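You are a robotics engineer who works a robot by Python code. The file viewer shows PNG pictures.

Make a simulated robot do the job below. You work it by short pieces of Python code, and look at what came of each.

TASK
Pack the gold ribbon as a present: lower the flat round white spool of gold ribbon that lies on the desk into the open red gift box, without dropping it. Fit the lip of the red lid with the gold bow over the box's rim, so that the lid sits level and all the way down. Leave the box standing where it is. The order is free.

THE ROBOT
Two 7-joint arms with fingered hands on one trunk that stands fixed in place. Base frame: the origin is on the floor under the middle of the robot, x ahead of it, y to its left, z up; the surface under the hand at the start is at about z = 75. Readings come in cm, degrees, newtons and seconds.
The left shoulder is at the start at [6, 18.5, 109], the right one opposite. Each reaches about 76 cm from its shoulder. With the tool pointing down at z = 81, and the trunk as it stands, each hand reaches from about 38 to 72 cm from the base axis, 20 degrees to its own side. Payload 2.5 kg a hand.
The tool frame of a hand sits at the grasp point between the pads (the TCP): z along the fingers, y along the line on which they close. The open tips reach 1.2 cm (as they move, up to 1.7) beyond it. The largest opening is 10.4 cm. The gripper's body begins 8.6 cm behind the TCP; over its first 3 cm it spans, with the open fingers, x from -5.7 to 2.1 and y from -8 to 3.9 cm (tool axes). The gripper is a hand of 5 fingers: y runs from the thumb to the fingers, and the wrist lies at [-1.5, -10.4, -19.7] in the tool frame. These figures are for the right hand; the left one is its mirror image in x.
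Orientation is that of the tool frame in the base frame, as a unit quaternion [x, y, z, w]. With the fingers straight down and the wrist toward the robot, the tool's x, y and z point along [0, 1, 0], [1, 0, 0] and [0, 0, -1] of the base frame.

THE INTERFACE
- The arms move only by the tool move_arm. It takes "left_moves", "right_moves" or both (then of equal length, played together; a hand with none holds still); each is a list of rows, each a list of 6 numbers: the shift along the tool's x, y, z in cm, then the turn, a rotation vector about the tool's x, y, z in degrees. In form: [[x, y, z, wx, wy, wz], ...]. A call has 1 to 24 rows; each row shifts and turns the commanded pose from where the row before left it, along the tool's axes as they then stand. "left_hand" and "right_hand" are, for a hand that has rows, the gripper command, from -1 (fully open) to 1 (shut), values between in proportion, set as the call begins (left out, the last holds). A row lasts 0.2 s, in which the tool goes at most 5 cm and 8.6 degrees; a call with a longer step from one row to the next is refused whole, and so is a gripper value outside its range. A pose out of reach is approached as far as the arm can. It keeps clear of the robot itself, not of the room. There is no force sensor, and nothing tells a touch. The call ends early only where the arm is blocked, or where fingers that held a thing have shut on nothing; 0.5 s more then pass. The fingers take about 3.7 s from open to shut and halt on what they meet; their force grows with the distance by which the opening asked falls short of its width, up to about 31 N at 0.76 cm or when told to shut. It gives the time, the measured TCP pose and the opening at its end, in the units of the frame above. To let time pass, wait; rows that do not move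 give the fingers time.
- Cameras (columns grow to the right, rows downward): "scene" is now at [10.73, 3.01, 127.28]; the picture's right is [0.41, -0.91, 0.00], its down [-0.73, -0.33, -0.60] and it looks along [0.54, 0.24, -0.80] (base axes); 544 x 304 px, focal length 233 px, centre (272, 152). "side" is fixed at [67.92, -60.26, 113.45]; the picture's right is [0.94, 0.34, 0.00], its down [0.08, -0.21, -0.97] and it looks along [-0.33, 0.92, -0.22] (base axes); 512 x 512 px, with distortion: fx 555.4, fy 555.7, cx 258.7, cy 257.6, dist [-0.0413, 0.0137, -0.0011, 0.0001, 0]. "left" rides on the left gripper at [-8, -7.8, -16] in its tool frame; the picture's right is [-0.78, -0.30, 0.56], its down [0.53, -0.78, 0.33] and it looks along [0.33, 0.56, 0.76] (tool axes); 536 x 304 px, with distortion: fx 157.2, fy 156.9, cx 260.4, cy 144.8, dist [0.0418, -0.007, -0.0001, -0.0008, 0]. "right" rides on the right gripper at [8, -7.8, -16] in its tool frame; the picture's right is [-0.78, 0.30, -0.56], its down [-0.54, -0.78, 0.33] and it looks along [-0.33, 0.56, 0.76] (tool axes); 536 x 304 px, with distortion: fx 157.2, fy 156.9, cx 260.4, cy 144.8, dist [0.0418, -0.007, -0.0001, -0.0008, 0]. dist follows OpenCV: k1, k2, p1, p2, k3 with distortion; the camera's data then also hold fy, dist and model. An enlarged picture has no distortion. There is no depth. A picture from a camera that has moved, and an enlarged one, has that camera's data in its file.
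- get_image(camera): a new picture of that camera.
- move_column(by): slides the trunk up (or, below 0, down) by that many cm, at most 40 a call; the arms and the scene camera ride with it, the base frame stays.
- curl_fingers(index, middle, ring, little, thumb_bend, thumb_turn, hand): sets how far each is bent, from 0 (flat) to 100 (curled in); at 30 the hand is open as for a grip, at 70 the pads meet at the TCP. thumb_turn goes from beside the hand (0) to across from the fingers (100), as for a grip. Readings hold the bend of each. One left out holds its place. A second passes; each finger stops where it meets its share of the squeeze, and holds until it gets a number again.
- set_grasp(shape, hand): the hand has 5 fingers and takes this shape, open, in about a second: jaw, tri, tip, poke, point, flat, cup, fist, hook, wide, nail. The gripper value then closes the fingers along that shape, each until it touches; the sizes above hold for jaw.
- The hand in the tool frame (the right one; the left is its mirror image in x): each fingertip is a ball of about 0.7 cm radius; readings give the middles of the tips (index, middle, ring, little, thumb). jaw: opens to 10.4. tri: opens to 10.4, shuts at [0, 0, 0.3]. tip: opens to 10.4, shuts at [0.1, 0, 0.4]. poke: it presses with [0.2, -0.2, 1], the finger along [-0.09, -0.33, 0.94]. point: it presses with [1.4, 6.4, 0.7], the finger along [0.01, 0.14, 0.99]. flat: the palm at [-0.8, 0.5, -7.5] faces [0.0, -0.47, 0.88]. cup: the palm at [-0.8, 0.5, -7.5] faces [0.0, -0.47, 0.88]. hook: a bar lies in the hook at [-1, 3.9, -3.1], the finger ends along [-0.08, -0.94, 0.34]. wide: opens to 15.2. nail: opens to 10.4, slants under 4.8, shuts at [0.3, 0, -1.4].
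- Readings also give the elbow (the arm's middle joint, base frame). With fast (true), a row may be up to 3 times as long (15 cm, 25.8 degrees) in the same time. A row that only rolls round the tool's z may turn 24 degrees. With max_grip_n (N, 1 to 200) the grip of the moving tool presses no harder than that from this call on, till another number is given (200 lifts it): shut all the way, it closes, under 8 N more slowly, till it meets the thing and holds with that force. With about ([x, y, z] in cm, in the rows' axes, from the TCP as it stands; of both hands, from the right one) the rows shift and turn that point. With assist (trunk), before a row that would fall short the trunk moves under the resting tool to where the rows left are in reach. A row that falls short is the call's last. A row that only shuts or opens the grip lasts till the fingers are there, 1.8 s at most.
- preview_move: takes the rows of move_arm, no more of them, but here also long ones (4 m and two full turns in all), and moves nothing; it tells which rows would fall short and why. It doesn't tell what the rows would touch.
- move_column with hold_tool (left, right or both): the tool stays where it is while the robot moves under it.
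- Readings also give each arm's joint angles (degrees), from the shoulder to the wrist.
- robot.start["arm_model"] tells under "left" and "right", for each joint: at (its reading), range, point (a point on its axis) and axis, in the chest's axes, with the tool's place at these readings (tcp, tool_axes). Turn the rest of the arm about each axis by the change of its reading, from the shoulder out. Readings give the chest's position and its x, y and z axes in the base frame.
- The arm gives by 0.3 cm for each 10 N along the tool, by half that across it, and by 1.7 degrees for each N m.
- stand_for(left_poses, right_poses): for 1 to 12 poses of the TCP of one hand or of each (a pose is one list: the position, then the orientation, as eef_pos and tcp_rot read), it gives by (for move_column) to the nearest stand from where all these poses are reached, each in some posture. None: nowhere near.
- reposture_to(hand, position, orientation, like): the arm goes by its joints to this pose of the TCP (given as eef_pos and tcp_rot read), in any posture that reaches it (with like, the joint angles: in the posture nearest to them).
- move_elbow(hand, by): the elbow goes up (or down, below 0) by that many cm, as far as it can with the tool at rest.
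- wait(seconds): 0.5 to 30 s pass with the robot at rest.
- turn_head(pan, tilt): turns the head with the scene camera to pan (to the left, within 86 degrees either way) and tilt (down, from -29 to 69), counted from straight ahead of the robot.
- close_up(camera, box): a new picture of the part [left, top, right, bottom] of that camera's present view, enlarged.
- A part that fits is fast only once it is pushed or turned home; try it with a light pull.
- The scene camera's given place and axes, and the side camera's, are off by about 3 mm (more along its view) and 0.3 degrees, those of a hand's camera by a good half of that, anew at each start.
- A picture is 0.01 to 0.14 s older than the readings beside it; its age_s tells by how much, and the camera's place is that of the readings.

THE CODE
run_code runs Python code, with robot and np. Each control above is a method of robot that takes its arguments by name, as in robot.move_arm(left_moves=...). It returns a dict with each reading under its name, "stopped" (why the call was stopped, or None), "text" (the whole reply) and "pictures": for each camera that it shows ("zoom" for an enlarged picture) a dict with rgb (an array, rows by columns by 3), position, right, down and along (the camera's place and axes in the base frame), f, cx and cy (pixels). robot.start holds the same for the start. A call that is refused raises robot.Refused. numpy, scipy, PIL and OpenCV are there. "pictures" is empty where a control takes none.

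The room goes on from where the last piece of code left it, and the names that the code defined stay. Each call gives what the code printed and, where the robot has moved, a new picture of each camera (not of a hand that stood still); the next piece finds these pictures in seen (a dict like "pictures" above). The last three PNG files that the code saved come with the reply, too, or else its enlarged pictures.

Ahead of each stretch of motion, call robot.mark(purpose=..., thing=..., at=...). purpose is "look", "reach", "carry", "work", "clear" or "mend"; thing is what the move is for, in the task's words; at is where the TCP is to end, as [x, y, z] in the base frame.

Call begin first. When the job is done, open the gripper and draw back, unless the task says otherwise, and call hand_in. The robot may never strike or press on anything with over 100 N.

Request:
begin()

```text
The code runs in /workdir/runs/start0.
clock: 0.0
left_eef_pos: [34.26, 40.47, 110.15]
left_tcp_rot: [0.707, 0.707, 0.0, 0.0]
left_width: 10.36
left_shape: jaw
left_bend: [30.0, 30.0, 30.0, 30.0, 30.0, 97.0]
left_fingertips: [[-0.59, 5.84, 0.26], [1.05, 5.91, 0.39], [2.82, 6.03, -0.05], [4.34, 5.65, -1.93], [0.0, -5.89, 0.2]]
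left_joint angles: [10.6, 88.7, 39.6, 102.9, 91.8, -103.2, 12.4]
left_elbow: [7.49, 45.5, 109.83]
right_eef_pos: [52.86, -5.72, 113.0]
right_tcp_rot: [0.707, 0.707, 0.0, 0.0]
right_width: 10.41
right_shape: jaw
right_bend: [30.0, 30.0, 30.0, 30.0, 30.0, 97.0]
right_fingertips: [[0.57, 5.76, 0.3], [-1.09, 5.9, 0.36], [-2.79, 5.88, -0.05], [-4.31, 5.74, -1.91], [0.03, -5.84, 0.25]]
right_joint angles: [112.6, 20.1, -72.6, 73.7, -106.6, 97.7, -129.6]
right_elbow: [29.98, -26.05, 119.41]
trunk travel left (down, up): [-48.5, 45.5]
chest position: [-0.0, 0.03, 108.99]
chest axes: [[1.0, 0.0004, 0.0], [-0.0004, 1.0, 0.0], [0.0, 0.0, 1.0]]
head pan, tilt: [24.0, 53.4]
at 0 s; pictures: scene, right, left, side
```

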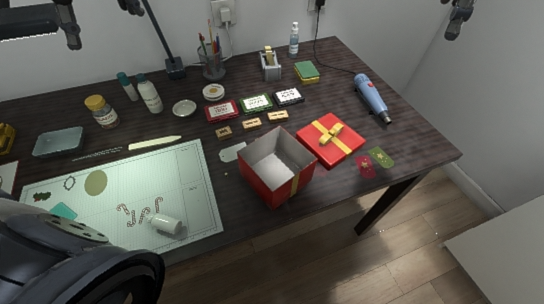

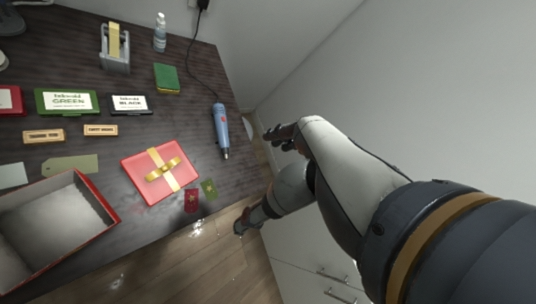

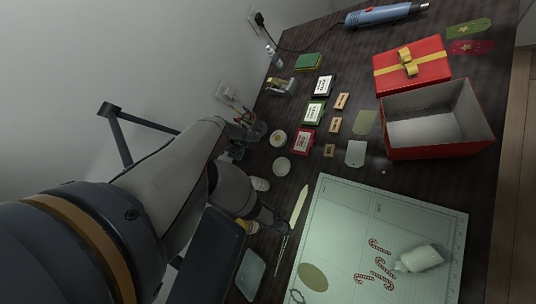

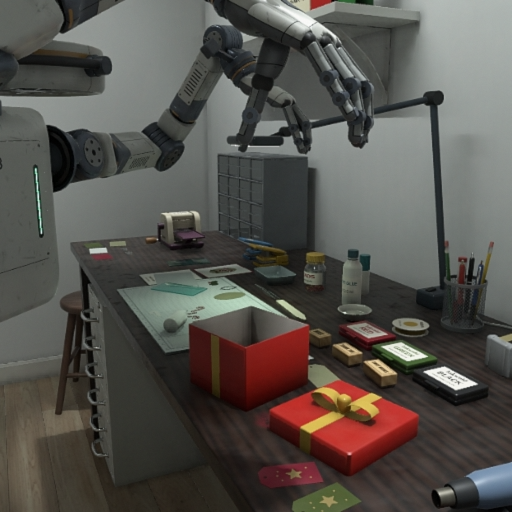

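```python
from PIL import Image
import json
print(robot.start.keys())
for k,v in robot.start['pictures'].items():
    print(k, {a:(b if a!='rgb' else b.shape) for a,b in v.items()})
print(robot.start['arm_model'])
Z={}
def zoom(name,cam,box):
    r=robot.close_up(camera=cam,box=box)
    p=r['pictures']['zoom']; Z[name]=p
    Image.fromarray(p['rgb']).save(name+'.png')
    print(name,{a:(b if a!='rgb' else b.shape) for a,b in p.items()})
    return p
zoom('s_spool','scene',[170,60,260,130])
zoom('d_spool','side',[330,270,480,400])
zoom('s_box','scene',[225,100,385,215])
```

```text
dict_keys(['stopped', 'text', 'clock', 'left_eef_pos', 'left_tcp_rot', 'left_width', 'left_shape', 'left_bend', 'left_fingertips', 'left_joint angles', 'left_elbow', 'right_eef_pos', 'right_tcp_rot', 'right_width', 'right_shape', 'right_bend', 'right_fingertips', 'right_joint angles', 'right_elbow', 'trunk travel left (down, up)', 'chest position', 'chest axes', 'head pan, tilt', 'pictures', 'arm_model'])
scene {'position': array([ 10.73,   3.01, 127.28]), 'right': array([ 0.4072, -0.9133,  0.    ]), 'down': array([-0.7337, -0.3271, -0.5956]), 'along': array([ 0.544 ,  0.2425, -0.8033]), 'f': 232.8, 'cx': 272.0, 'cy': 152.0, 'age_s': 0.107, 'rgb': (304, 544, 3)}
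right {'position': array([ 44.94,   2.27, 128.94]), 'right': array([ 0.2972, -0.7762,  0.5561]), 'down': array([-0.7767, -0.5353, -0.332 ]), 'along': array([ 0.5553, -0.3332, -0.762 ]), 'f': 157.2, 'cx': 260.4, 'cy': 144.8, 'fy': 156.9, 'dist': array([ 0.0418, -0.007 , -0.0001, -0.0008,  0.    ]), 'model': 'radial', 'age_s': 0.095, 'rgb': (304, 536, 3)}
left {'position': array([ 26.51,  32.7 , 126.27]), 'right': array([-0.2954, -0.7775, -0.5552]), 'down': array([-0.7772,  0.5335, -0.3337]), 'along': array([ 0.5557,  0.3329, -0.7618]), 'f': 157.2, 'cx': 260.4, 'cy': 144.8, 'fy': 156.9, 'dist': array([ 0.0418, -0.007 , -0.0001, -0.0008,  0.    ]), 'model': 'radial', 'age_s': 0.112, 'rgb': (304, 536, 3)}
side {'position': array([ 67.92, -60.26, 113.45]), 'right': array([0.9404, 0.3401, 0.    ]), 'down': array([ 0.076 , -0.2101, -0.9747]), 'along': array([-0.3315,  0.9166, -0.2234]), 'f': 555.4, 'cx': 258.7, 'cy': 257.6, 'fy': 555.7, 'dist': array([-0.0413,  0.0137, -0.0011,  0.0001,  0.    ]), 'model': 'radial', 'age_s': 0.117, 'rgb': (512, 512, 3)}
{'left': {'at': [10.63, 88.68, 39.62, 102.86, 91.81, -103.18, 12.35], 'range': [[-66.0, 170.0], [-23.0, 147.0], [-147.0, 147.0], [2.0, 144.0], [-164.0, 164.0], [-115.0, 115.0], [-172.0, 172.0]], 'point': [[6.0, 12.62, 0.0], [6.0, 18.5, 0.0], [6.03, 26.6, -0.18], [7.39, 45.52, 0.93], [12.87, 45.75, 7.5], [23.87, 42.07, 20.84], [27.18, 42.07, 16.45]], 'axis': [[0.0, -1.0, 0.0], [0.9828, 0.0, 0.1844], [-0.0043, -0.9997, 0.0226], [0.7688, -0.0177, -0.6392], [-0.6225, 0.2081, -0.7544], [-0.1706, -0.9769, -0.1287], [-0.6018, -0.0001, 0.7986]], 'slides': [False, False, False, False, False, False, False], 'tcp': [34.32, 40.57, 1.11], 'tool_axes': [[-0.0002, 1.0, 0.0], [1.0, 0.0002, 0.0], [0.0, 0.0, -1.0]]}, 'right': {'at': [112.56, 20.08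, -72.59, 73.67, -106.6, 97.68, -129.61], 'range': [[-66.0, 170.0], [-23.0, 147.0], [-147.0, 147.0], [2.0, 144.0], [-164.0, 164.0], [-115.0, 115.0], [-172.0, 172.0]], 'point': [[6.0, -12.62, 0.0], [6.0, -18.5, 0.0], [13.03, -21.28, 2.92], [29.79, -25.98, 10.53], [34.88, -20.79, 15.05], [42.38, -7.29, 23.66], [45.69, -7.29, 19.27]], 'axis': [[0.0, -1.0, 0.0], [0.3836, 0.0, -0.9235], [0.8674, -0.3433, 0.3603], [-0.4609, -0.281, 0.8418], [0.4241, 0.7635, 0.487], [-0.6154, 0.6375, -0.4636], [0.6018, 0.0002, -0.7987]], 'slides': [False, False, False, False, False, False, False], 'tcp': [52.82, -5.79, 3.94], 'tool_axes': [[-0.0001, 1.0, 0.0001], [1.0, 0.0001, -0.0001], [-0.0001, 0.0001, -1.0]]}}
s_spool {'position': array([ 10.73,   3.01, 127.28]), 'right': array([ 0.4072, -0.9133,  0.    ]), 'down': array([-0.7337, -0.3271, -0.5956]), 'along': array([ 0.544 ,  0.2425, -0.8033]), 'f': 1011.1, 'cx': 519.5, 'cy': 399.5, 'age_s': 0.107, 'rgb': (304, 544, 3)}
d_spool {'position': array([ 67.92, -60.26, 113.45]), 'right': array([0.9404, 0.3401, 0.    ]), 'down': array([ 0.076 , -0.2101, -0.9747]), 'along': array([-0.3315,  0.9166, -0.2234]), 'f': 1870.2, 'cx': -240.3, 'cy': -7.1, 'age_s': 0.117, 'rgb': (512, 512, 3)}
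s_box {'position': array([ 10.73,   3.01, 127.28]), 'right': array([ 0.4072, -0.9133,  0.    ]), 'down': array([-0.7337, -0.3271, -0.5956]), 'along': array([ 0.544 ,  0.2425, -0.8033]), 'f': 615.5, 'cx': 184.8, 'cy': 137.5, 'age_s': 0.107, 'rgb': (304, 544, 3)}
at 0 s; pictures: s_spool.png, d_spool.png, s_box.png
```

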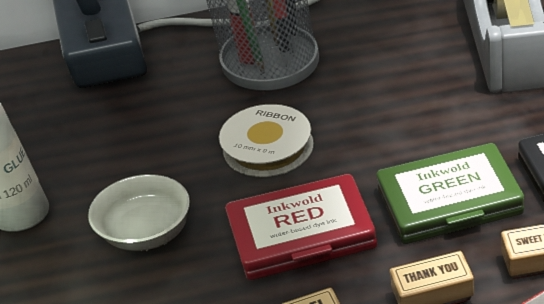

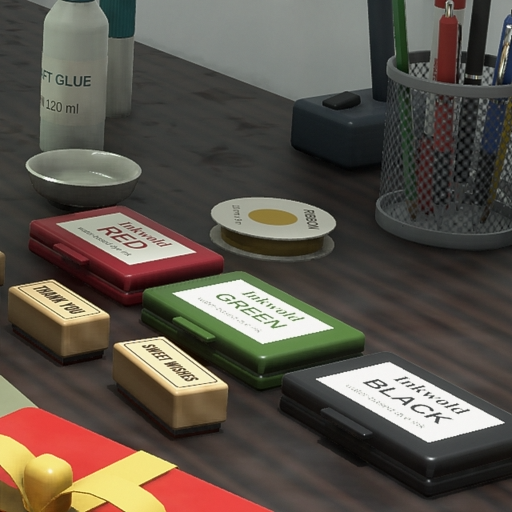

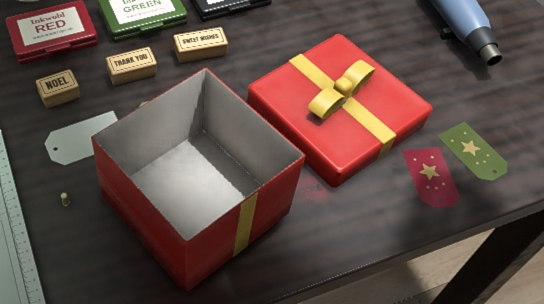

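```python
zoom('d_box','side',[180,290,320,430])
zoom('d_lid','side',[260,345,430,485])
zoom('r_lid','right',[105,130,215,215])
```

```text
d_box {'position': array([ 67.92, -60.26, 113.45]), 'right': array([0.9404, 0.3401, 0.    ]), 'down': array([ 0.076 , -0.2101, -0.9747]), 'along': array([-0.3315,  0.9166, -0.2234]), 'f': 2018.1, 'cx': 287.8, 'cy': -117.7, 'age_s': 0.117, 'rgb': (512, 512, 3)}
d_lid {'position': array([ 67.92, -60.26, 113.45]), 'right': array([0.9404, 0.3401, 0.    ]), 'down': array([ 0.076 , -0.2101, -0.9747]), 'along': array([-0.3315,  0.9166, -0.2234]), 'f': 1654.6, 'cx': -4.0, 'cy': -217.0, 'age_s': 0.117, 'rgb': (512, 512, 3)}
r_lid {'position': array([ 44.94,   2.27, 128.94]), 'right': array([ 0.2972, -0.7762,  0.5561]), 'down': array([-0.7767, -0.5353, -0.332 ]), 'along': array([ 0.5553, -0.3332, -0.762 ]), 'f': 570.9, 'cx': 622.1, 'cy': 53.5, 'age_s': 0.095, 'rgb': (306, 536, 3)}
at 0 s; pictures: d_box.png, d_lid.png, r_lid.png
```

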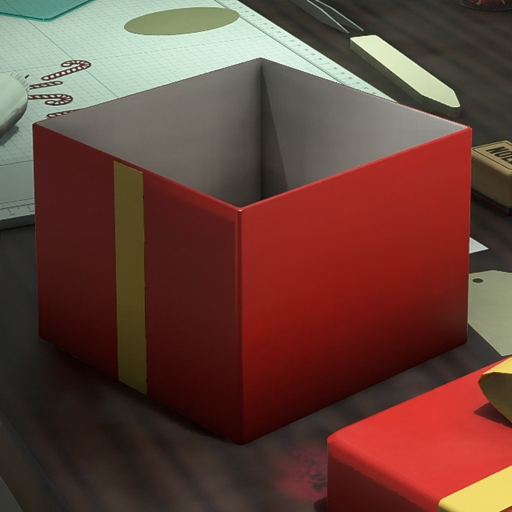

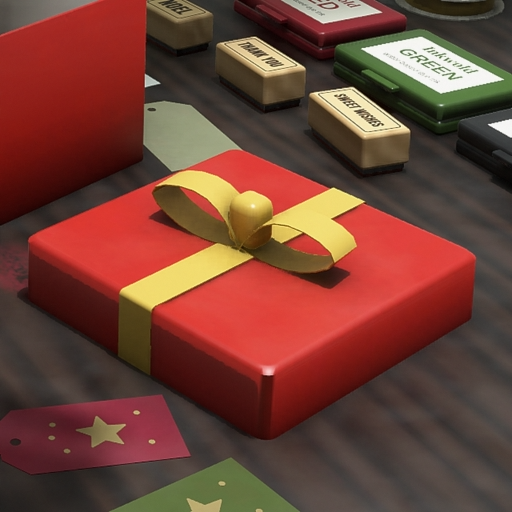

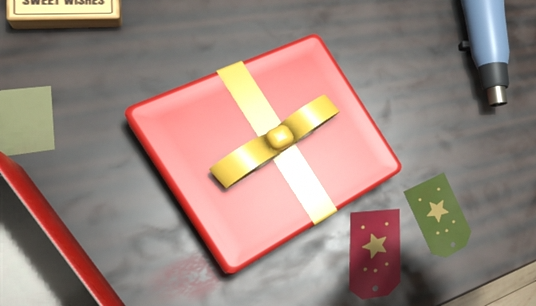

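```python
zoom('s_box2','scene',[230,120,325,212])
zoom('s_lid','scene',[290,108,372,175])
zoom('l_box','left',[365,25,505,170])
```

```text
s_box2 {'position': array([ 10.73,   3.01, 127.28]), 'right': array([ 0.4072, -0.9133,  0.    ]), 'down': array([-0.7337, -0.3271, -0.5956]), 'along': array([ 0.544 ,  0.2425, -0.8033]), 'f': 769.3, 'cx': 253.8, 'cy': 105.7, 'age_s': 0.107, 'rgb': (304, 544, 3)}
s_lid {'position': array([ 10.73,   3.01, 127.28]), 'right': array([ 0.4072, -0.9133,  0.    ]), 'down': array([-0.7337, -0.3271, -0.5956]), 'along': array([ 0.544 ,  0.2425, -0.8033]), 'f': 1056.4, 'cx': 4.3, 'cy': 199.6, 'age_s': 0.107, 'rgb': (304, 544, 3)}
l_box {'position': array([ 26.51,  32.7 , 126.27]), 'right': array([-0.2954, -0.7775, -0.5552]), 'down': array([-0.7772,  0.5335, -0.3337]), 'along': array([ 0.5557,  0.3329, -0.7618]), 'f': 341.3, 'cx': -52.8, 'cy': 252.2, 'age_s': 0.112, 'rgb': (306, 536, 3)}
at 0 s; pictures: s_box2.png, s_lid.png, l_box.png
```

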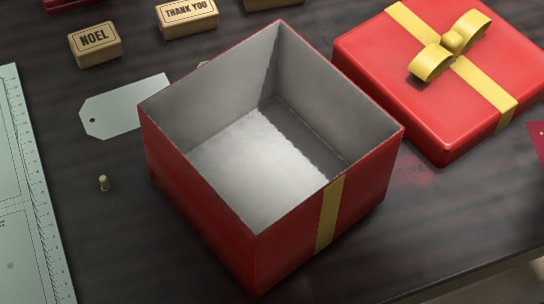

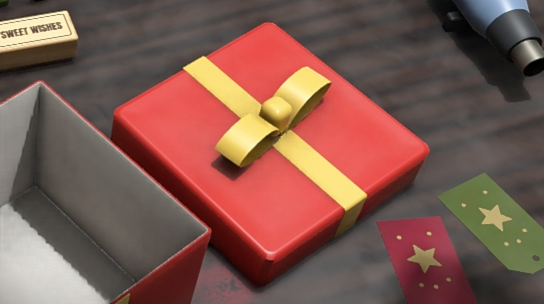

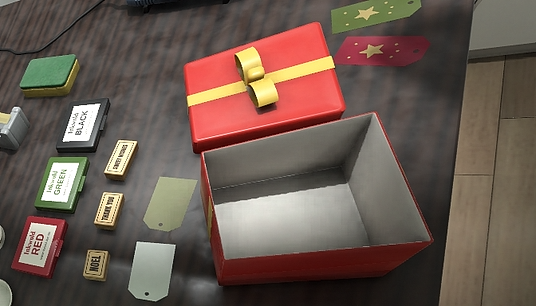

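```python
import cv2
from scipy.spatial.transform import Rotation as R
np.set_printoptions(precision=2,suppress=True,linewidth=150)
def ray(p,u,v):
    if 'dist' in p:
        K=np.array([[p['f'],0,p['cx']],[0,p['fy'],p['cy']],[0,0,1.]])
        x,y=cv2.undistortPoints(np.array([[[u,v]]],float),K,np.array(p['dist']))[0,0]
    else:
        x,y=(u-p['cx'])/p['f'],(v-p['cy'])/p['f']
    d=np.array(p['along'])+x*np.array(p['right'])+y*np.array(p['down'])
    return np.array(p['position'],float),d/np.linalg.norm(d)
def proj(p,X):
    X=np.atleast_2d(X)-p['position']
    c=np.stack([X@p['right'],X@p['down'],X@p['along']],1)
    if 'dist' in p:
        K=np.array([[p['f'],0,p['cx']],[0,p['fy'],p['cy']],[0,0,1.]])
        return cv2.projectPoints(c,np.zeros(3),np.zeros(3),K,np.array(p['dist']))[0][:,0]
    return np.stack([p['cx']+p['f']*c[:,0]/c[:,2],p['cy']+p['f']*c[:,1]/c[:,2]],1)
def tri(obs):
    A=np.zeros((3,3));b=np.zeros(3);rs=[]
    for n,u,v in obs:
        o,d=ray(Z[n],u,v);M=np.eye(3)-np.outer(d,d);A+=M;b+=M@o;rs.append((o,M))
    X=np.linalg.solve(A,b)
    return X,np.array([np.linalg.norm(M@(X-o)) for o,M in rs])
def onz(n,u,v,z):
    o,d=ray(Z[n],u,v);return o+d*(z-o[2])/d[2]
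bx={}
for k,obs in dict(A=[('s_box2',280,19),('d_box',472,127),('l_box',201,152)],B=[('s_box2',404,127),('d_box',241,209),('l_box',375,112)],C=[('s_box2',256,235),('d_box',33,124),('l_box',433,241)],D=[('s_box2',138,104),('d_box',261,58),('l_box',224,259)]).items():
    bx[k],e=tri(obs);print(k,bx[k],e)
for a,b in ['AB','BC','CD','DA']:
    d=bx[b]-bx[a];print(a,b,np.linalg.norm(d),np.degrees(np.arctan2(d[1],d[0])))
print('bottom B',tri([('s_box2',385,200),('d_box',244,444)]))
print('bottom C',tri([('s_box2',255,298),('d_box',39,336)]))
ld={}
for k,obs in dict(A=[('s_lid',270,22),('d_lid',476,255),('r_lid',316,35)],B=[('s_lid',430,149),('d_lid',268,372),('r_lid',402,168)],C=[('s_lid',268,259),('d_lid',27,240),('r_lid',228,271)],D=[('s_lid',113,111),('d_lid',236,149),('r_lid',127,109)]).items():
    ld[k],e=tri(obs);print(k,ld[k],e)
for a,b in ['AB','BC','CD','DA']:
    d=ld[b]-ld[a];print(a,b,np.linalg.norm(d),np.degrees(np.arctan2(d[1],d[0])))
print('knob',tri([('s_lid',276,106),('d_lid',251,200),('r_lid',279,136)]))
print('lid bottom B',onz('d_lid',268,439,75),' C',onz('s_lid',262,286,75))
print('spool',tri([('s_spool',265,132),('d_spool',273,217)]))
```

```text
A [48.04 17.32 84.72] [0.23 0.01 0.23]
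B [42.21  5.77 84.72] [0.17 0.05 0.19]
C [30.68 11.54 84.76] [0.2  0.11 0.2 ]
D [36.54 23.05 84.79] [0.2  0.08 0.22]
A B 12.934869765463727 -116.76701343954015
B C 12.895657184703609 153.41368245328272
C D 12.913516507784236 63.020766354825184
D A 12.848015481424175 -26.489902019334394
bottom B (array([42.12,  5.86, 74.92]), array([0.11, 0.11]))
bottom C (array([30.53, 11.73, 74.98]), array([0.05, 0.05]))
A [65.3   7.51 77.73] [0.37 0.13 0.39]
B [58.64 -4.32 77.76] [0.4  0.14 0.43]
C [46.83  2.5  77.61] [0.33 0.18 0.41]
D [53.56 14.23 77.74] [0.42 0.16 0.5 ]
A B 13.577785178826847 -119.40364853448833
B C 13.637008342447075 150.0127595189497
C D 13.532012562405816 60.12949740634315
D A 13.52555750938373 -29.793761591325186
knob (array([56.05,  5.01, 79.91]), array([0.37, 0.12, 0.41]))
lid bottom B [58.67 -4.2  75.  ]  C [46.52  2.58 75.  ]
spool (array([60.9 , 47.12, 76.34]), array([0.02, 0.02]))
at 0 s; pictures: none, as the robot has not moved
```

```python
zoom('d_hand','side',[200,0,400,170])
zoom('d_lamp','side',[215,60,512,350])
zoom('l_spool','left',[220,85,330,195])
```

```text
d_hand {'position': array([ 67.92, -60.26, 113.45]), 'right': array([0.94, 0.34, 0.  ]), 'down': array([ 0.08, -0.21, -0.97]), 'along': array([-0.33,  0.92, -0.22]), 'f': 1408.9, 'cx': 150.1, 'cy': 670.0, 'age_s': 0.117, 'rgb': (512, 512, 3)}
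d_lamp {'position': array([ 67.92, -60.26, 113.45]), 'right': array([0.94, 0.34, 0.  ]), 'down': array([ 0.08, -0.21, -0.97]), 'along': array([-0.33,  0.92, -0.22]), 'f': 947.4, 'cx': 74.8, 'cy': 346.5, 'age_s': 0.117, 'rgb': (512, 512, 3)}
l_spool {'position': array([ 26.51,  32.7 , 126.27]), 'right': array([-0.3 , -0.78, -0.56]), 'down': array([-0.78,  0.53, -0.33]), 'along': array([ 0.56,  0.33, -0.76]), 'f': 439.0, 'cx': 227.5, 'cy': 166.2, 'age_s': 0.112, 'rgb': (306, 536, 3)}
at 0 s; pictures: d_hand.png, d_lamp.png, l_spool.png
```

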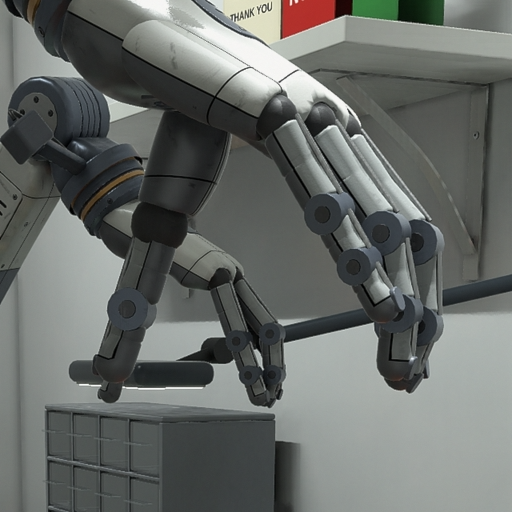

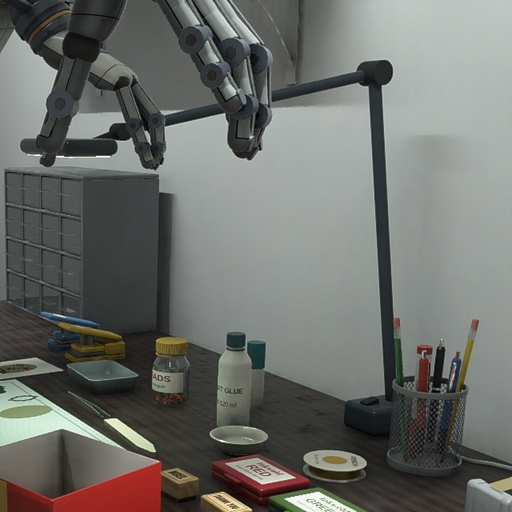

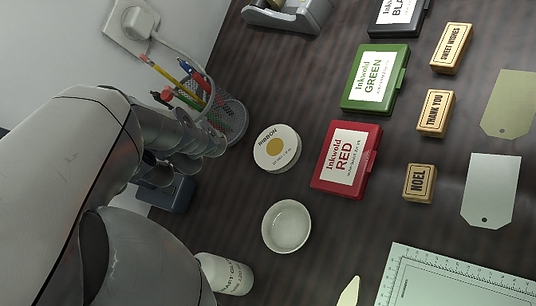

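```python
from PIL import ImageDraw
def ortho(p,z,xr,yr,s=20,grid=5):
    # image: up = +x, left = +y
    xs=np.arange(xr[1],xr[0],-1/s);ys=np.arange(yr[1],yr[0],-1/s)
    X,Y=np.meshgrid(xs,ys,indexing='ij')
    uv=proj(p,np.stack([X.ravel(),Y.ravel(),np.full(X.size,z)],1)).reshape(X.shape+(2,)).astype(np.float32)
    im=cv2.remap(p['rgb'],uv[...,0],uv[...,1],cv2.INTER_CUBIC)
    im=Image.fromarray(im);d=ImageDraw.Draw(im)
    if grid:
        for x in np.arange(np.ceil(xr[0]/grid)*grid,xr[1],grid):
            r=(xr[1]-x)*s;d.line([(0,r),(im.width,r)],fill=(0,255,255),width=1);d.text((2,r),'x%g'%x,fill=(255,255,0))
        for y in np.arange(np.ceil(yr[0]/grid)*grid,yr[1],grid):
            c=(yr[1]-y)*s;d.line([(c,0),(c,im.height)],fill=(0,255,255),width=1);d.text((c+2,2),'y%g'%y,fill=(255,255,0))
    return im
r=robot.close_up(camera='scene',box=[120,20,300,140]);Z['s_area']=r['pictures']['zoom']
r=robot.close_up(camera='scene',box=[0,0,240,135]);Z['s_lamp']=r['pictures']['zoom']
Image.fromarray(Z['s_lamp']['rgb']).resize((1088,608),Image.LANCZOS).save('s_lamp.png')
ortho(Z['s_area'],76.34,(42,80),(28,68)).save('o1.png')
print(tri([('s_spool',265,132),('d_spool',273,217),('l_spool',276,146)]))
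for n,pts in dict(s_spool=[(219,133),(311,130),(264,104),(266,163)],d_spool=[(211,213),(336,222),(272,196),(274,240)]).items():
    print([onz(n,u,v,76.34) for u,v in pts])
```

```text
(array([60.84, 46.65, 76.54]), array([0.32, 0.11, 0.27]))
[array([59.31, 50.31, 76.34]), array([62.54, 43.95, 76.34]), array([63.8 , 49.06, 76.34]), array([57.8 , 45.05, 76.34])]
[array([57.42, 46.64, 76.34]), array([64.41, 47.53, 76.34]), array([60.52, 50.98, 76.34]), array([61.3 , 43.25, 76.34])]
at 0 s; pictures: s_lamp.png, o1.png
```

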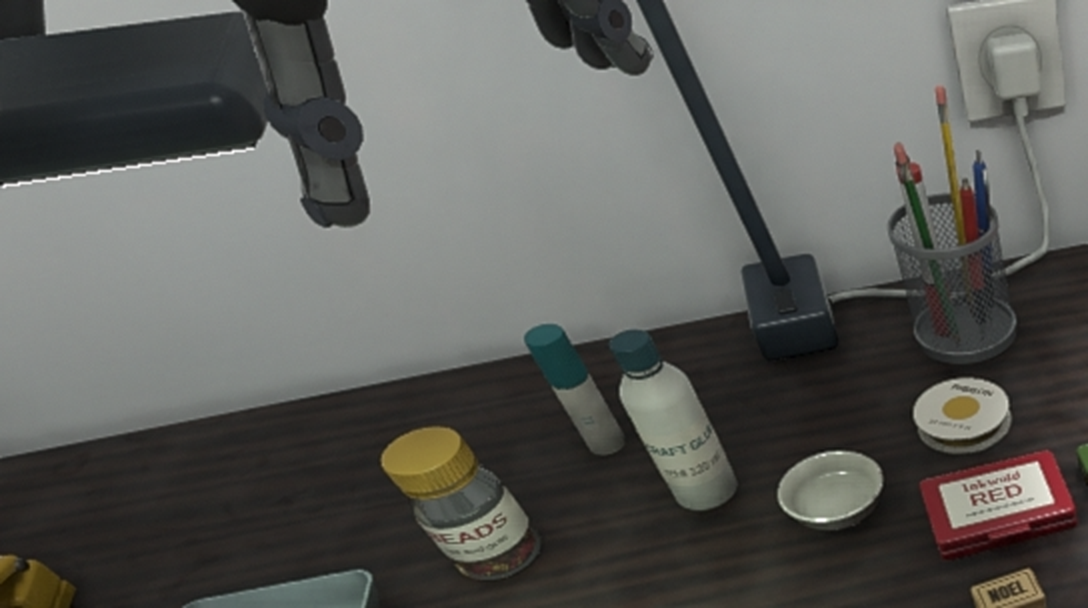

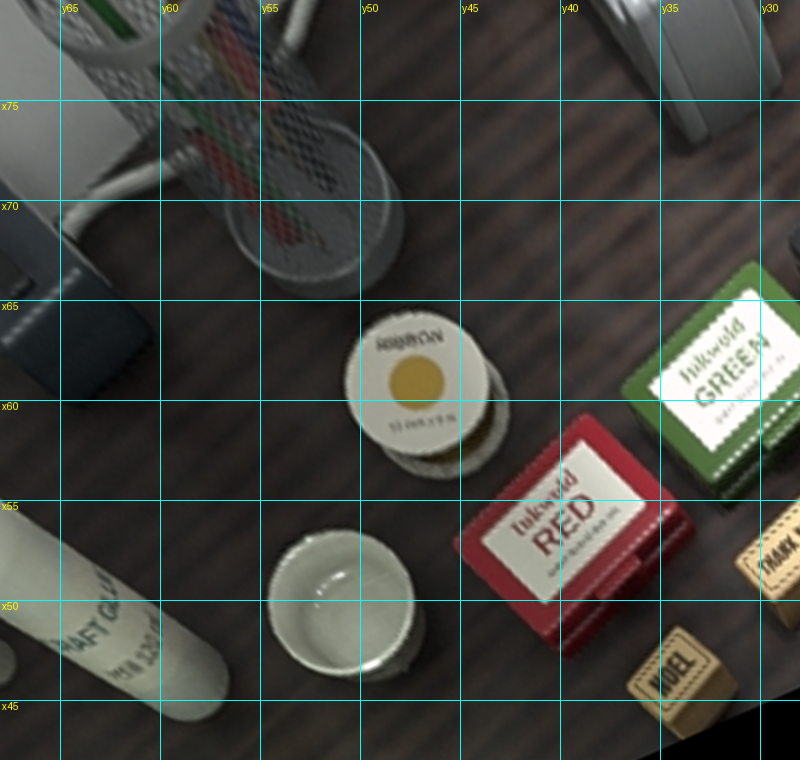

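```python
from scipy.optimize import least_squares
S=robot.start
def camof(n): return {'s':'scene','d':'side','l':'left','r':'right'}[n[0]]
pts=dict(bA=[('s_box2',280,19),('d_box',472,127),('l_box',201,152)],bB=[('s_box2',404,127),('d_box',241,209),('l_box',375,112)],bC=[('s_box2',256,235),('d_box',33,124),('l_box',433,241)],bD=[('s_box2',138,104),('d_box',261,58),('l_box',224,259)])
print('lamp head corner',tri([('s_lamp',128,74),('d_lamp',113,155)]))
print('pencil y',tri([('s_lamp',470,44),('d_lamp',476,320),('l_spool',141,56)]))
print('pencil g',tri([('s_lamp',449,72),('d_lamp',397,319)]))
print('cup top',tri([('s_lamp',472,112),('d_lamp',430,386)]))
print('glue top',tri([('s_lamp',316,170),('d_lamp',236,335)]))
print('lamp foot',tri([('s_lamp',388,139),('d_lamp',391,402)]))
print('cup rim',[onz('d_lamp',u,v,84.5) for u,v in [(391,384),(469,388)]])
# hand joints of right hand in tool frame
Rr=R.from_quat(S['right_tcp_rot']).as_matrix();pr=np.array(S['right_eef_pos'])
def ontool(n,u,v,x,Rm=Rr,p=pr):
    o,d=ray(Z[n],u,v);o=Rm.T@(o-p);d=Rm.T@d
    return o+d*(x-o[0])/d[0]
for k,(u,v,x) in dict(thumbtip=(113,370,0),thumbIP=(127,309,-0.9),thumbMCP=(160,225,0),thumbMCPout=(131,222,0),thumbbase=(195,130,0),thumbbaseout=(158,130,0),litMCP=(280,113,-4.5),litPIP=(323,214,-5.3),litDIP=(354,267,-5.2),littip=(384,305,-4.3),ringMCP=(320,122,-2.7),ringPIP=(381,233,-3.6),ringDIP=(398,313,-3.6),ringtip=(396,362,-2.8),midPIP=(420,242,-1.8),midDIP=(420,325,-1.9),heel=(100,85,-2)).items():
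    print(k,ontool('d_hand',u,v,x))
zoom('l_full','left',[100,100,330,304])
zoom('r_box','right',[0,150,140,300])
zoom('r_pads','right',[0,60,170,160])
```

```text
lamp head corner (array([ 31.98,  51.03, 109.35]), array([1.22, 1.22]))
pencil y (array([74.76, 53.8 , 92.4 ]), array([0.12, 0.1 , 0.1 ]))
pencil g (array([66.44, 51.78, 92.45]), array([0.06, 0.06]))
cup top (array([70.54, 52.84, 84.55]), array([0.06, 0.06]))
glue top (array([46.84, 59.45, 87.61]), array([0.09, 0.09]))
lamp foot (array([66.36, 67.73, 78.36]), array([0.2, 0.2]))
cup rim [array([66.3 , 52.65, 84.5 ]), array([74.79, 53.86, 84.5 ])]
thumbtip [ 0.   -6.27  0.46]
thumbIP [-0.9  -5.31 -1.91]
thumbMCP [ 0.   -4.25 -5.12]
thumbMCPout [ 0.   -5.47 -5.27]
thumbbase [ 0.   -2.83 -8.58]
thumbbaseout [ 0.   -4.34 -8.65]
litMCP [-4.5   1.72 -8.31]
litPIP [-5.3   3.51 -4.87]
litDIP [-5.2   4.62 -3.11]
littip [-4.3   5.52 -1.87]
ringMCP [-2.7   2.71 -8.22]
ringPIP [-3.6   5.19 -4.33]
ringDIP [-3.6   5.89 -1.62]
ringtip [-2.8   5.74  0.07]
midPIP [-1.8   6.26 -4.12]
midDIP [-1.9   6.4  -1.23]
heel [ -2.    -5.95 -10.06]
l_full {'position': array([ 26.51,  32.7 , 126.27]), 'right': array([-0.3 , -0.78, -0.56]), 'down': array([-0.78,  0.53, -0.33]), 'along': array([ 0.56,  0.33, -0.76]), 'f': 242.6, 'cx': 333.9, 'cy': 68.7, 'age_s': 0.112, 'rgb': (306, 536, 3)}
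r_box {'position': array([ 44.94,   2.27, 128.94]), 'right': array([ 0.3 , -0.78,  0.56]), 'down': array([-0.78, -0.54, -0.33]), 'along': array([ 0.56, -0.33, -0.76]), 'f': 335.0, 'cx': 577.7, 'cy': -10.6, 'age_s': 0.095, 'rgb': (306, 536, 3)}
r_pads {'position': array([ 44.94,   2.27, 128.94]), 'right': array([ 0.3 , -0.78,  0.56]), 'down': array([-0.78, -0.54, -0.33]), 'along': array([ 0.56, -0.33, -0.76]), 'f': 491.1, 'cx': 788.1, 'cy': 259.3, 'age_s': 0.095, 'rgb': (306, 536, 3)}
at 0 s; pictures: l_full.png, r_box.png, r_pads.png
```

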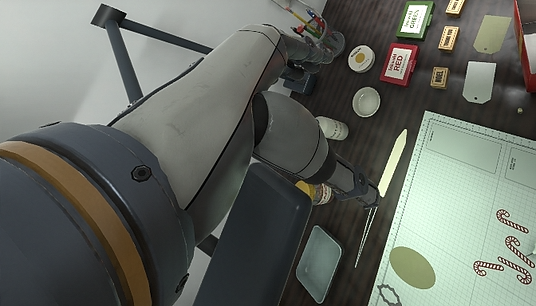

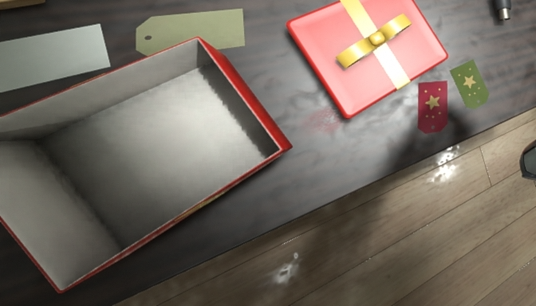

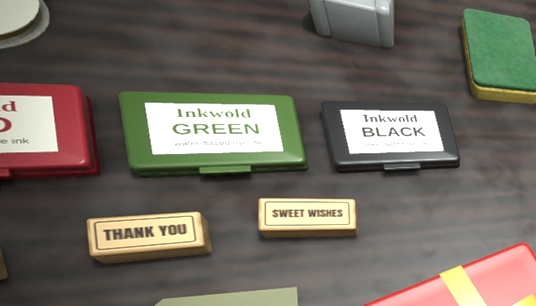

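```python
for z in (109,110,111):
    print(z,'L',[onz('l_full',u,v,z) for u,v in [(252,160),(314,194),(184,304),(272,304)]],'S',[onz('s_lamp',u,v,z) for u,v in [(122,6),(131,55),(0,20),(0,92),(128,74)]])
for y in (47,50,53):
    for u,v in [(20,139),(118,140),(20,153),(116,156)]:
        o,d=ray(Z['d_lamp'],u,v);print(y,o+d*(y-o[1])/d[1],end=' ')
    print()
print('lamp elbow',tri([('l_full',108,17),('d_lamp',376,73)]))
def Rd(yaw,pitch=0,roll=0):
    a=np.radians(yaw)
    M=np.array([[-np.sin(a),np.cos(a),0],[np.cos(a),np.sin(a),0],[0,0,-1]])
    return R.from_matrix(M)*R.from_euler('x',pitch,degrees=True)*R.from_euler('y',roll,degrees=True)
def torows(p0,R0,poses):
    rows=[];p=np.array(p0,float);Rc=R0
    for q,Rq in poses:
        rows.append([float(v) for v in np.r_[Rc.inv().apply(np.array(q)-p),(Rc.inv()*Rq).as_rotvec(degrees=True)]])
        p=np.array(q,float);Rc=Rq
    return rows
cmd={h:(np.array(S[h+'_eef_pos'],float),R.from_quat(S[h+'_tcp_rot'])) for h in('left','right')}
print(Rd(0).as_quat())
for y1,y2 in [(75,63),(75,18),(75,-27),(-15,-27),(-15,-72)]:
    poses=[((48,40,104),Rd(y1/2)),((60.8,46.8,86),Rd(y1)),((60.8,46.8,76.3),Rd(y1)),((58,42,91),Rd(y1)),((39.4,14.4,91),Rd(y2)),((39.4,14.4,76.5),Rd(y2))]
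    r=robot.preview_move(left_moves=torows(*cmd['left'],poses));print(y1,y2,r['text'])
print(r.keys())
```

```text
109 L [array([ 35.46,  52.34, 109.  ]), array([ 29.98,  45.76, 109.  ]), array([ 26.15,  63.66, 109.  ]), array([ 24.26,  51.89, 109.  ])] S [array([ 38.23,  59.71, 109.  ]), array([ 32.66,  51.32, 109.  ]), array([ 32.45,  66.17, 109.  ]), array([ 25.47,  54.63, 109.  ]), array([ 30.65,  48.99, 109.  ])]
110 L [array([ 34.95,  51.21, 110.  ]), array([ 29.78,  45.01, 110.  ]), array([ 26.17,  61.86, 110.  ]), array([ 24.39,  50.78, 110.  ])] S [array([ 36.72,  56.61, 110.  ]), array([ 31.46,  48.68, 110.  ]), array([ 31.26,  62.72, 110.  ]), array([ 24.67,  51.81, 110.  ]), array([ 29.56,  46.47, 110.  ])]
111 L [array([ 34.43,  50.07, 111.  ]), array([ 29.58,  44.25, 111.  ]), array([ 26.19,  60.07, 111.  ]), array([ 24.52,  49.67, 111.  ])] S [array([ 35.22,  53.51, 111.  ]), array([ 30.26,  46.04, 111.  ]), array([ 30.07,  59.26, 111.  ]), array([ 23.86,  48.99, 111.  ]), array([ 28.47,  43.96, 111.  ])]
47 [ 22.13  47.   112.32] 47 [ 34.45  47.   112.25] 47 [ 22.11  47.   110.67] 47 [ 34.22  47.   110.43] 
50 [ 20.85  50.   112.29] 50 [ 33.51  50.   112.22] 50 [ 20.83  50.   110.6 ] 50 [ 33.28  50.   110.35] 
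53 [ 19.57  53.   112.26] 53 [ 32.57  53.   112.18] 53 [ 19.55  53.   110.52] 53 [ 32.34  53.   110.26] 
lamp elbow (array([ 61.59,  65.9 , 120.17]), array([0.02, 0.02]))
[0.71 0.71 0.   0.  ]
75 63 left hand would fall short: row 2, 3, 4 (row 2: the arm is stretched; short by 1.1 cm and 2.0 degrees; another posture of the arm reaches the last pose; with assist the robot looks for a place from which the rows are in reach)
left fingertips at the last pose, as now bent (base frame): [[42.6, 19.4, 76.2], [41.2, 20.3, 76.1], [39.7, 21.1, 76.5], [38.2, 21.5, 78.4], [36.8, 9.2, 76.3]]
75 18 left hand would fall short: row 2, 3, 4 (row 2: the arm is stretched; short by 1.1 cm and 2.0 degrees; another posture of the arm reaches the last pose; with assist the robot looks for a place from which the rows are in reach)
left fingertips at the last pose, as now bent (base frame): [[45.2, 15.7, 76.2], [44.7, 17.4, 76.1], [44.3, 19.0, 76.5], [43.6, 20.3, 78.4], [33.9, 12.7, 76.3]]
75 -27 left hand would fall short: row 2, 3, 4 (row 2: the arm is stretched; short by 1.1 cm and 2.0 degrees; another posture of the arm reaches the last pose; with assist the robot looks for a place from which the rows are in reach)
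left fingertips at the last pose, as now bent (base frame): [[44.4, 11.3, 76.2], [45.2, 12.8, 76.1], [46.1, 14.3, 76.5], [46.5, 15.7, 78.4], [34.2, 17.2, 76.3]]
-15 -27 left hand would fall short: row 2, 3, 4 (row 2: joint 1, 5 at its end (1 is at the shoulder); short by 6.4 cm and 3.0 degrees; another posture of the arm reaches the last pose; with assist the robot looks for a place from which the rows are in reach)
left fingertips at the last pose, as now bent (base frame): [[44.4, 11.3, 76.2], [45.2, 12.8, 76.1], [46.1, 14.3, 76.5], [46.5, 15.7, 78.4], [34.2, 17.2, 76.3]]
-15 -72 left hand would fall short: row 2, 3, 4 (row 2: joint 1, 5 at its end (1 is at the shoulder); short by 6.4 cm and 3.0 degrees; another posture of the arm reaches the last pose; with assist the robot looks for a place from which the rows are in reach)
left fingertips at the last pose, as now bent (base frame): [[40.7, 8.8, 76.2], [42.3, 9.2, 76.1], [44.0, 9.7, 76.5], [45.3, 10.4, 78.4], [37.6, 20.1, 76.3]]
dict_keys(['stopped', 'text', 'left hand would fall short', 'left fingertips at the last pose, as now bent (base frame)', 'pictures'])
at 0 s; pictures: scene, side
```

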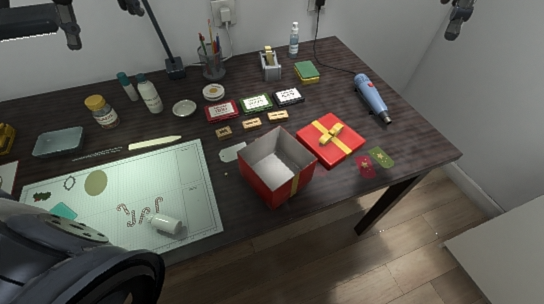

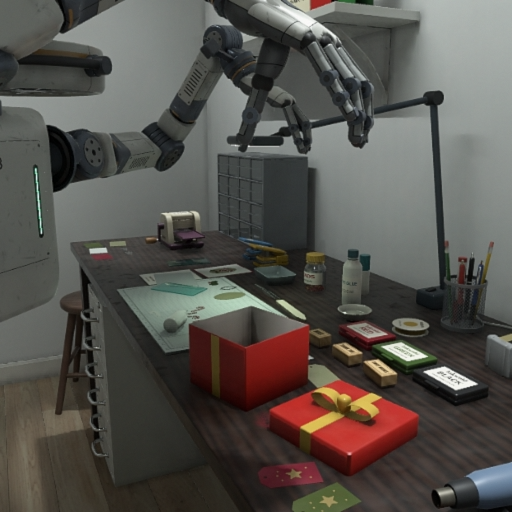

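```python
AM=S['arm_model']
def fk(h,q,dz=0):
    m=AM[h];T=np.eye(4);P=[]
    for i in range(7):
        a=np.array(m['axis'][i]);p=np.array(m['point'][i])
        P.append((T@np.r_[p,1])[:3])
        Ri=R.from_rotvec(a/np.linalg.norm(a)*np.radians(q[i]-m['at'][i])).as_matrix()
        Ti=np.eye(4);Ti[:3,:3]=Ri;Ti[:3,3]=p-Ri@p;T=T@Ti
    o=np.array([0,0,109+dz])
    return (T@np.r_[m['tcp'],1])[:3]+o,T[:3,:3]@np.array(m['tool_axes']).T,np.array(P)+o
q=list(S['left_joint angles'])
for e in (2,10,20,30,40):
    q[3]=e;_,_,P=fk('left',q);print(e,np.linalg.norm(P[5]-P[1]))
pts=dict(bA=[('s_box2',280,19),('d_box',472,127),('l_box',201,152),('r_box',199,37)],bB=[('s_box2',404,127),('d_box',241,209),('l_box',375,112),('r_box',284,150)],bC=[('s_box2',256,235),('d_box',33,124),('l_box',433,241),('r_box',60,293)],bD=[('s_box2',138,104),('d_box',261,58),('l_box',224,259)],
 spool=[('s_spool',265,132),('d_spool',273,217),('l_spool',276,146)],
 star=[('s_lid',424,259),('d_lid',102,432),('r_lid',374,245),('l_box',373,51)],
 star2=[('s_lid',495,218),('r_lid',437,210),('l_box',367,14)],
 band1=[('s_lid',183,69),('d_lid',333,187),('r_lid',217,70),('l_box',188,107)],
 band2=[('s_lid',203,56),('d_lid',365,202),('r_lid',242,61),('l_box',186,96)],
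 band3=[('s_lid',346,210),('d_lid',119,290),('r_lid',315,223),('l_box',334,67)],
 band4=[('s_lid',367,196),('d_lid',152,308),('r_lid',337,210),('l_box',332,56)])
cams=['scene','side','left','right'];sg=dict(scene=(.35,.3),side=(.35,.3),left=(.18,.17),right=(.18,.17))
def adj(p,c):
    q=dict(p);Rm=R.from_rotvec(c[3:],degrees=True)
    q['position']=p['position']+c[:3]
    for k in('right','down','along'):q[k]=Rm.apply(p[k])
    return q
names=list(pts)
def res(x):
    C=x[:24].reshape(4,6);X=x[24:].reshape(-1,3);r=[]
    for i,c in enumerate(cams): r+=list(C[i,:3]/sg[c][0])+list(C[i,3:]/sg[c][1])
    for n,Xi in zip(names,X):
        for im,u,v in pts[n]:
            r+=list((proj(adj(Z[im],C[cams.index(camof(im))]),Xi)[0]-(u,v))/1.0)
        if n.startswith('star'): r.append((Xi[2]-75.05)/.1)
    return np.array(r)
x0=np.r_[np.zeros(24),np.concatenate([tri(pts[n])[0] for n in names])]
sol=least_squares(res,x0,loss='soft_l1');CC=dict(zip(cams,sol.x[:24].reshape(4,6)));PX=dict(zip(names,sol.x[24:].reshape(-1,3)))
print(CC);print(PX);print(np.abs(sol.fun[24:]).max(),np.std(sol.fun[24:]))
print('box c',np.mean([PX[k] for k in('bA','bB','bC','bD')],0),'lid c',np.mean([PX['band%d'%k] for k in(1,2,3,4)],0))
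for yw in (30,40,50,63):
    print(yw,robot.stand_for(left_poses=[[60.8,46.8,76.2]+list(Rd(yw).as_quat()),[60.8,46.8,84]+list(Rd(yw).as_quat()),[39,14,76.4]+list(Rd(18).as_quat()),[39,14,90]+list(Rd(18).as_quat())],right_poses=[[56,5,79.4]+list(Rd(60).as_quat()),[39.4,14.4,86.5]+list(Rd(63).as_quat()),[39.4,14.4,92]+list(Rd(63).as_quat())])['text'])
zoom('s_in','scene',[255,122,305,175])
zoom('d_knob','side',[305,370,390,440])
zoom('s_knob','scene',[312,118,348,148])
```

```text
2 53.057127586489756
10 53.14294345081046
20 52.88632464304014
30 52.22735365328039
40 51.171051224049265
{'scene': array([ 0.12, -0.13, -0.1 , -0.24, -0.32, -0.  ]), 'side': array([ 0.23, -0.09,  0.05, -0.04,  0.1 , -0.01]), 'left': array([-0.  , -0.12, -0.01,  0.07, -0.  , -0.02]), 'right': array([-0.09,  0.28,  0.05,  0.03,  0.09, -0.07])}
{'bA': array([48.24, 17.09, 84.76]), 'bB': array([42.41,  5.55, 84.76]), 'bC': array([30.83, 11.37, 84.79]), 'bD': array([36.72, 22.86, 84.79]), 'spool': array([61.12, 46.59, 76.49]), 'star': array([52.77, -6.02, 75.04]), 'star2': array([57.57, -9.4 , 75.06]), 'band1': array([58.8 , 11.4 , 78.02]), 'band2': array([60.39, 10.53, 77.98]), 'band3': array([51.95, -0.74, 78.02]), 'band4': array([53.52, -1.63, 77.99])}
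1.8071577296676082 0.5800501973539854
box c [39.55 14.22 84.78] lid c [56.16  4.89 78.  ]
30 by: None
40 by: None
50 by: None
63 by: None
s_in {'position': array([ 10.73,   3.01, 127.28]), 'right': array([ 0.41, -0.91,  0.  ]), 'down': array([-0.73, -0.33, -0.6 ]), 'along': array([ 0.54,  0.24, -0.8 ]), 'f': 1335.4, 'cx': 226.1, 'cy': 172.1, 'age_s': 0.107, 'rgb': (304, 544, 3)}
d_knob {'position': array([ 67.92, -60.26, 113.45]), 'right': array([0.94, 0.34, 0.  ]), 'down': array([ 0.08, -0.21, -0.97]), 'along': array([-0.33,  0.92, -0.22]), 'f': 3312.3, 'cx': -276.7, 'cy': -627.8, 'age_s': 0.117, 'rgb': (512, 512, 3)}
s_knob {'position': array([ 10.73,   3.01, 127.28]), 'right': array([ 0.41, -0.91,  0.  ]), 'down': array([-0.73, -0.33, -0.6 ]), 'along': array([ 0.54,  0.24, -0.8 ]), 'f': 2359.3, 'cx': -315.7, 'cy': 344.5, 'age_s': 0.107, 'rgb': (304, 544, 3)}
at 0 s; pictures: scene, side, s_in.png, d_knob.png, s_knob.png
```

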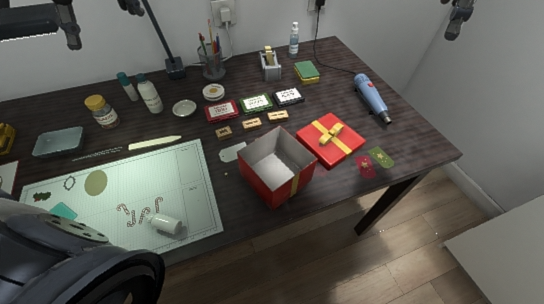

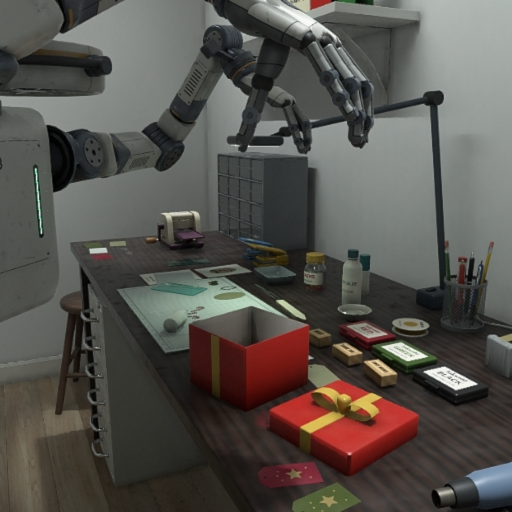

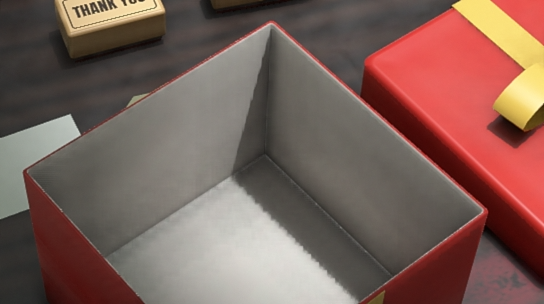

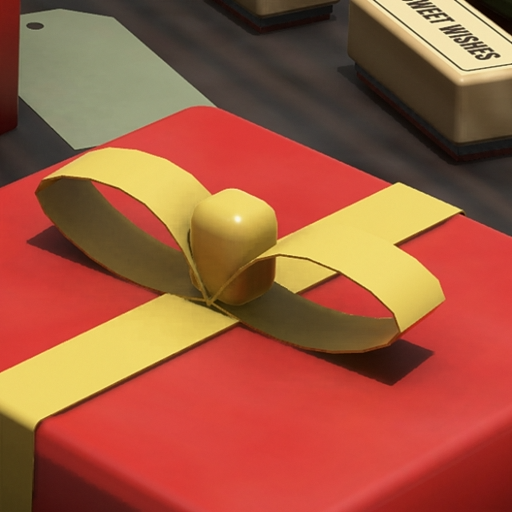

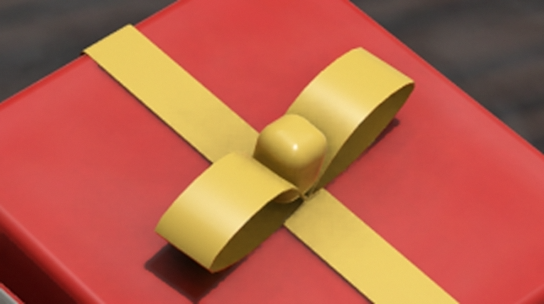

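```python
def sf(h,ps):
    return robot.stand_for(**{h+'_poses':[[float(v) for v in list(p)+list(Rm.as_quat())] for p,Rm in ps]})['text']
for yw in (10,20,30,40,50,63):
    print('spool',yw,sf('left',[((61.1,46.6,76.2),Rd(yw))]),sf('left',[((61.1,46.6,84),Rd(yw))]))
for yw in (-72,-27,18,40,63,85,108):
    print('box',yw,sf('left',[((39.5,14,76.4),Rd(yw))]),sf('left',[((39.5,14,90),Rd(yw))]))
for yw in (-30,60):
    print('lid R',yw,sf('right',[((56.2,4.9,79.4),Rd(yw))]),sf('right',[((39.5,14.2,86.4),Rd(yw+3))]),sf('right',[((39.5,14.2,92),Rd(yw+3))]))
for yw in (-120,-30,60):
    print('lid L',yw,sf('left',[((56.2,4.9,79.4),Rd(yw))]),sf('left',[((39.5,14.2,86.4),Rd(yw+3))]),sf('left',[((39.5,14.2,92),Rd(yw+3))]))
def Za(n): return adj(Z[n],CC[camof(n)])
o,d=ray(Za('s_in'),266,154)
bc=np.array([39.55,14.22]);
Ai=bc+(PX['bA'][:2]-bc)*(12.55/12.9)
t=np.dot(Ai-o[:2],d[:2])/np.dot(d[:2],d[:2]);print('inner floor',o+d*t,Ai)
o,d=ray(Za('s_in'),271,25);print(o+d*(84.78-o[2])/d[2]);o,d=ray(Za('s_in'),272,21);print(o+d*(84.78-o[2])/d[2])
```

```text
spool 10 by: None by: None
spool 20 by: None by: None
spool 30 by: None by: None
spool 40 by: None by: None
spool 50 by: None by: None
spool 63 by: None by: None
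box -72 by: 0.0 by: 0.0
box -27 by: 0.0 by: 0.0
box 18 by: 0.0 by: 0.0
box 40 by: 0.0 by: 0.0
box 63 by: 0.0 by: 0.0
box 85 by: 0.0 by: 0.0
box 108 by: 0.0 by: 0.0
lid R -30 by: -10.0 by: 0.0 by: 0.0
lid R 60 by: -10.0 by: 0.0 by: 0.0
lid L -120 by: None by: 0.0 by: 0.0
lid L -30 by: -10.0 by: 0.0 by: 0.0
lid L 60 by: -10.0 by: 0.0 by: 0.0
inner floor [48.02 16.97 75.53] [48.01 17.02]
[47.92 17.   84.78]
[48.16 17.05 84.78]
at 0 s; pictures: scene, side
```

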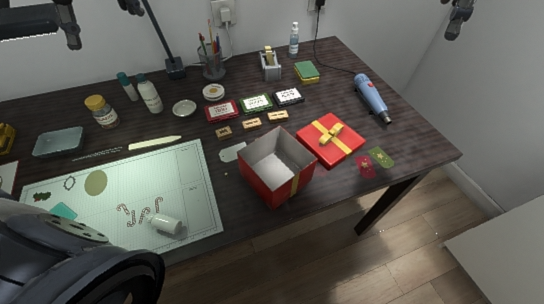

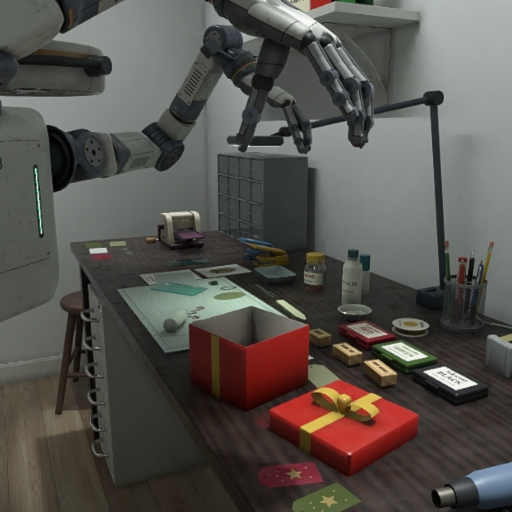

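```python
def pv(h,poses):
    r=robot.preview_move(**{h+'_moves':torows(*cmd[h],poses)});return r['text'].split('\n')[0]
def wrist(p,Rm,h='left'): return np.array(p)+Rm.apply([1.5 if h=='left' else -1.5,-10.4,-19.7])
SH=np.array([6,18.5,109])
for yw,pt in [(35,0),(45,0),(55,0),(55,-5),(55,5),(63,-8)]:
  for z in (89,86,81,76.2):
    P=(61.1,46.6,z);Rm=Rd(yw,pt)
    print(yw,pt,z,round(np.linalg.norm(wrist(P,Rm)-SH),1),pv('left',[((48,36,102),Rd(yw/2)),((58,44,90),Rm),(P,Rm)]))
for pt in (-5,-10,-15):
    print(pt,sf('left',[((61.1,46.6,76.2),Rd(50,pt))]),wrist((61.1,46.6,76.2),Rd(50,pt))-SH)
```

```text
35 0 89 51.3 left hand would fall short: row 3 (row 3: joint 1, 2 at its end (1 is at the shoulder); short by 0.8 cm and 0.0 degrees; another posture of the arm reaches the last pose; with assist the robot looks for a place from which the rows are in reach)
35 0 86 51.5 left hand would fall short: row 3 (row 3: joint 1, 2 at its end (1 is at the shoulder); short by 1.9 cm and 0.0 degrees; another posture of the arm reaches the last pose; with assist the robot looks for a place from which the rows are in reach)
35 0 81 52.0 left hand would fall short: row 3 (row 3: joint 1, 2 at its end (1 is at the shoulder); short by 5.4 cm and 0.0 degrees; another posture of the arm reaches the last pose; with assist the robot looks for a place from which the rows are in reach)
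35 0 76.2 53.0 left hand would fall short: row 3 (row 3: joint 1, 2 at its end (1 is at the shoulder); short by 9.1 cm and 0.0 degrees; another posture of the arm reaches the last pose; with assist the robot looks for a place from which the rows are in reach)
45 0 89 51.5 every row is in reach
45 0 86 51.6 every row is in reach
45 0 81 52.2 every row is in reach
45 0 76.2 53.2 every row is in reach
55 0 89 52.1 every row is in reach
55 0 86 52.2 every row is in reach
55 0 81 52.7 every row is in reach
55 0 76.2 53.7 left hand would fall short: row 3 (row 3: the arm is stretched; short by 1.0 cm and 0.0 degrees; the last pose is in reach with the trunk moved by -5.0 cm; with assist the robot looks for a place from which the rows are in reach)
55 -5 89 50.7 every row is in reach
55 -5 86 50.8 every row is in reach
55 -5 81 51.5 every row is in reach
55 -5 76.2 52.6 every row is in reach
55 5 89 53.6 left hand would fall short: row 3 (row 3: the arm is stretched; short by 0.6 cm and 0.0 degrees; no clear posture reaches the last pose from here; it does with the tool turned by [12.0, -9.0, 0.0] degrees about the base axes; with assist the robot looks for a place from which the rows are in reach)
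55 5 86 53.6 left hand would fall short: row 3 (row 3: joint 4 at its end (1 is at the shoulder); short by 0.7 cm and 0.0 degrees; no clear posture reaches the last pose from here; it does with the tool turned by [3.0, -15.0, 1.0] degrees about the base axes; with assist the robot looks for a place from which the rows are in reach)
55 5 81 54.1 left hand would fall short: row 3 (row 3: the arm is stretched; short by 1.9 cm and 0.0 degrees; no clear posture reaches the last pose from here; it does with the tool turned by [25.0, -17.0, 0.0] degrees about the base axes; with assist the robot looks for a place from which the rows are in reach)
55 5 76.2 55.0 left hand would fall short: row 3 (row 3: the arm is stretched; short by 3.9 cm and 0.0 degrees; no clear posture reaches the last pose from here; it does with the tool turned by [5.0, -29.0, 2.0] degrees about the base axes; with assist the robot looks for a place from which the rows are in reach)
63 -8 89 50.9 every row is in reach
63 -8 86 51.1 every row is in reach
63 -8 81 51.8 every row is in reach
63 -8 76.2 52.9 every row is in reach
-5 by: -10.0 [ 46.19  19.81 -14.08]
-10 by: -10.0 [ 45.17  18.6  -15.21]
-15 by: -10.0 [ 44.22  17.46 -16.46]
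at 0 s; pictures: scene, side
```

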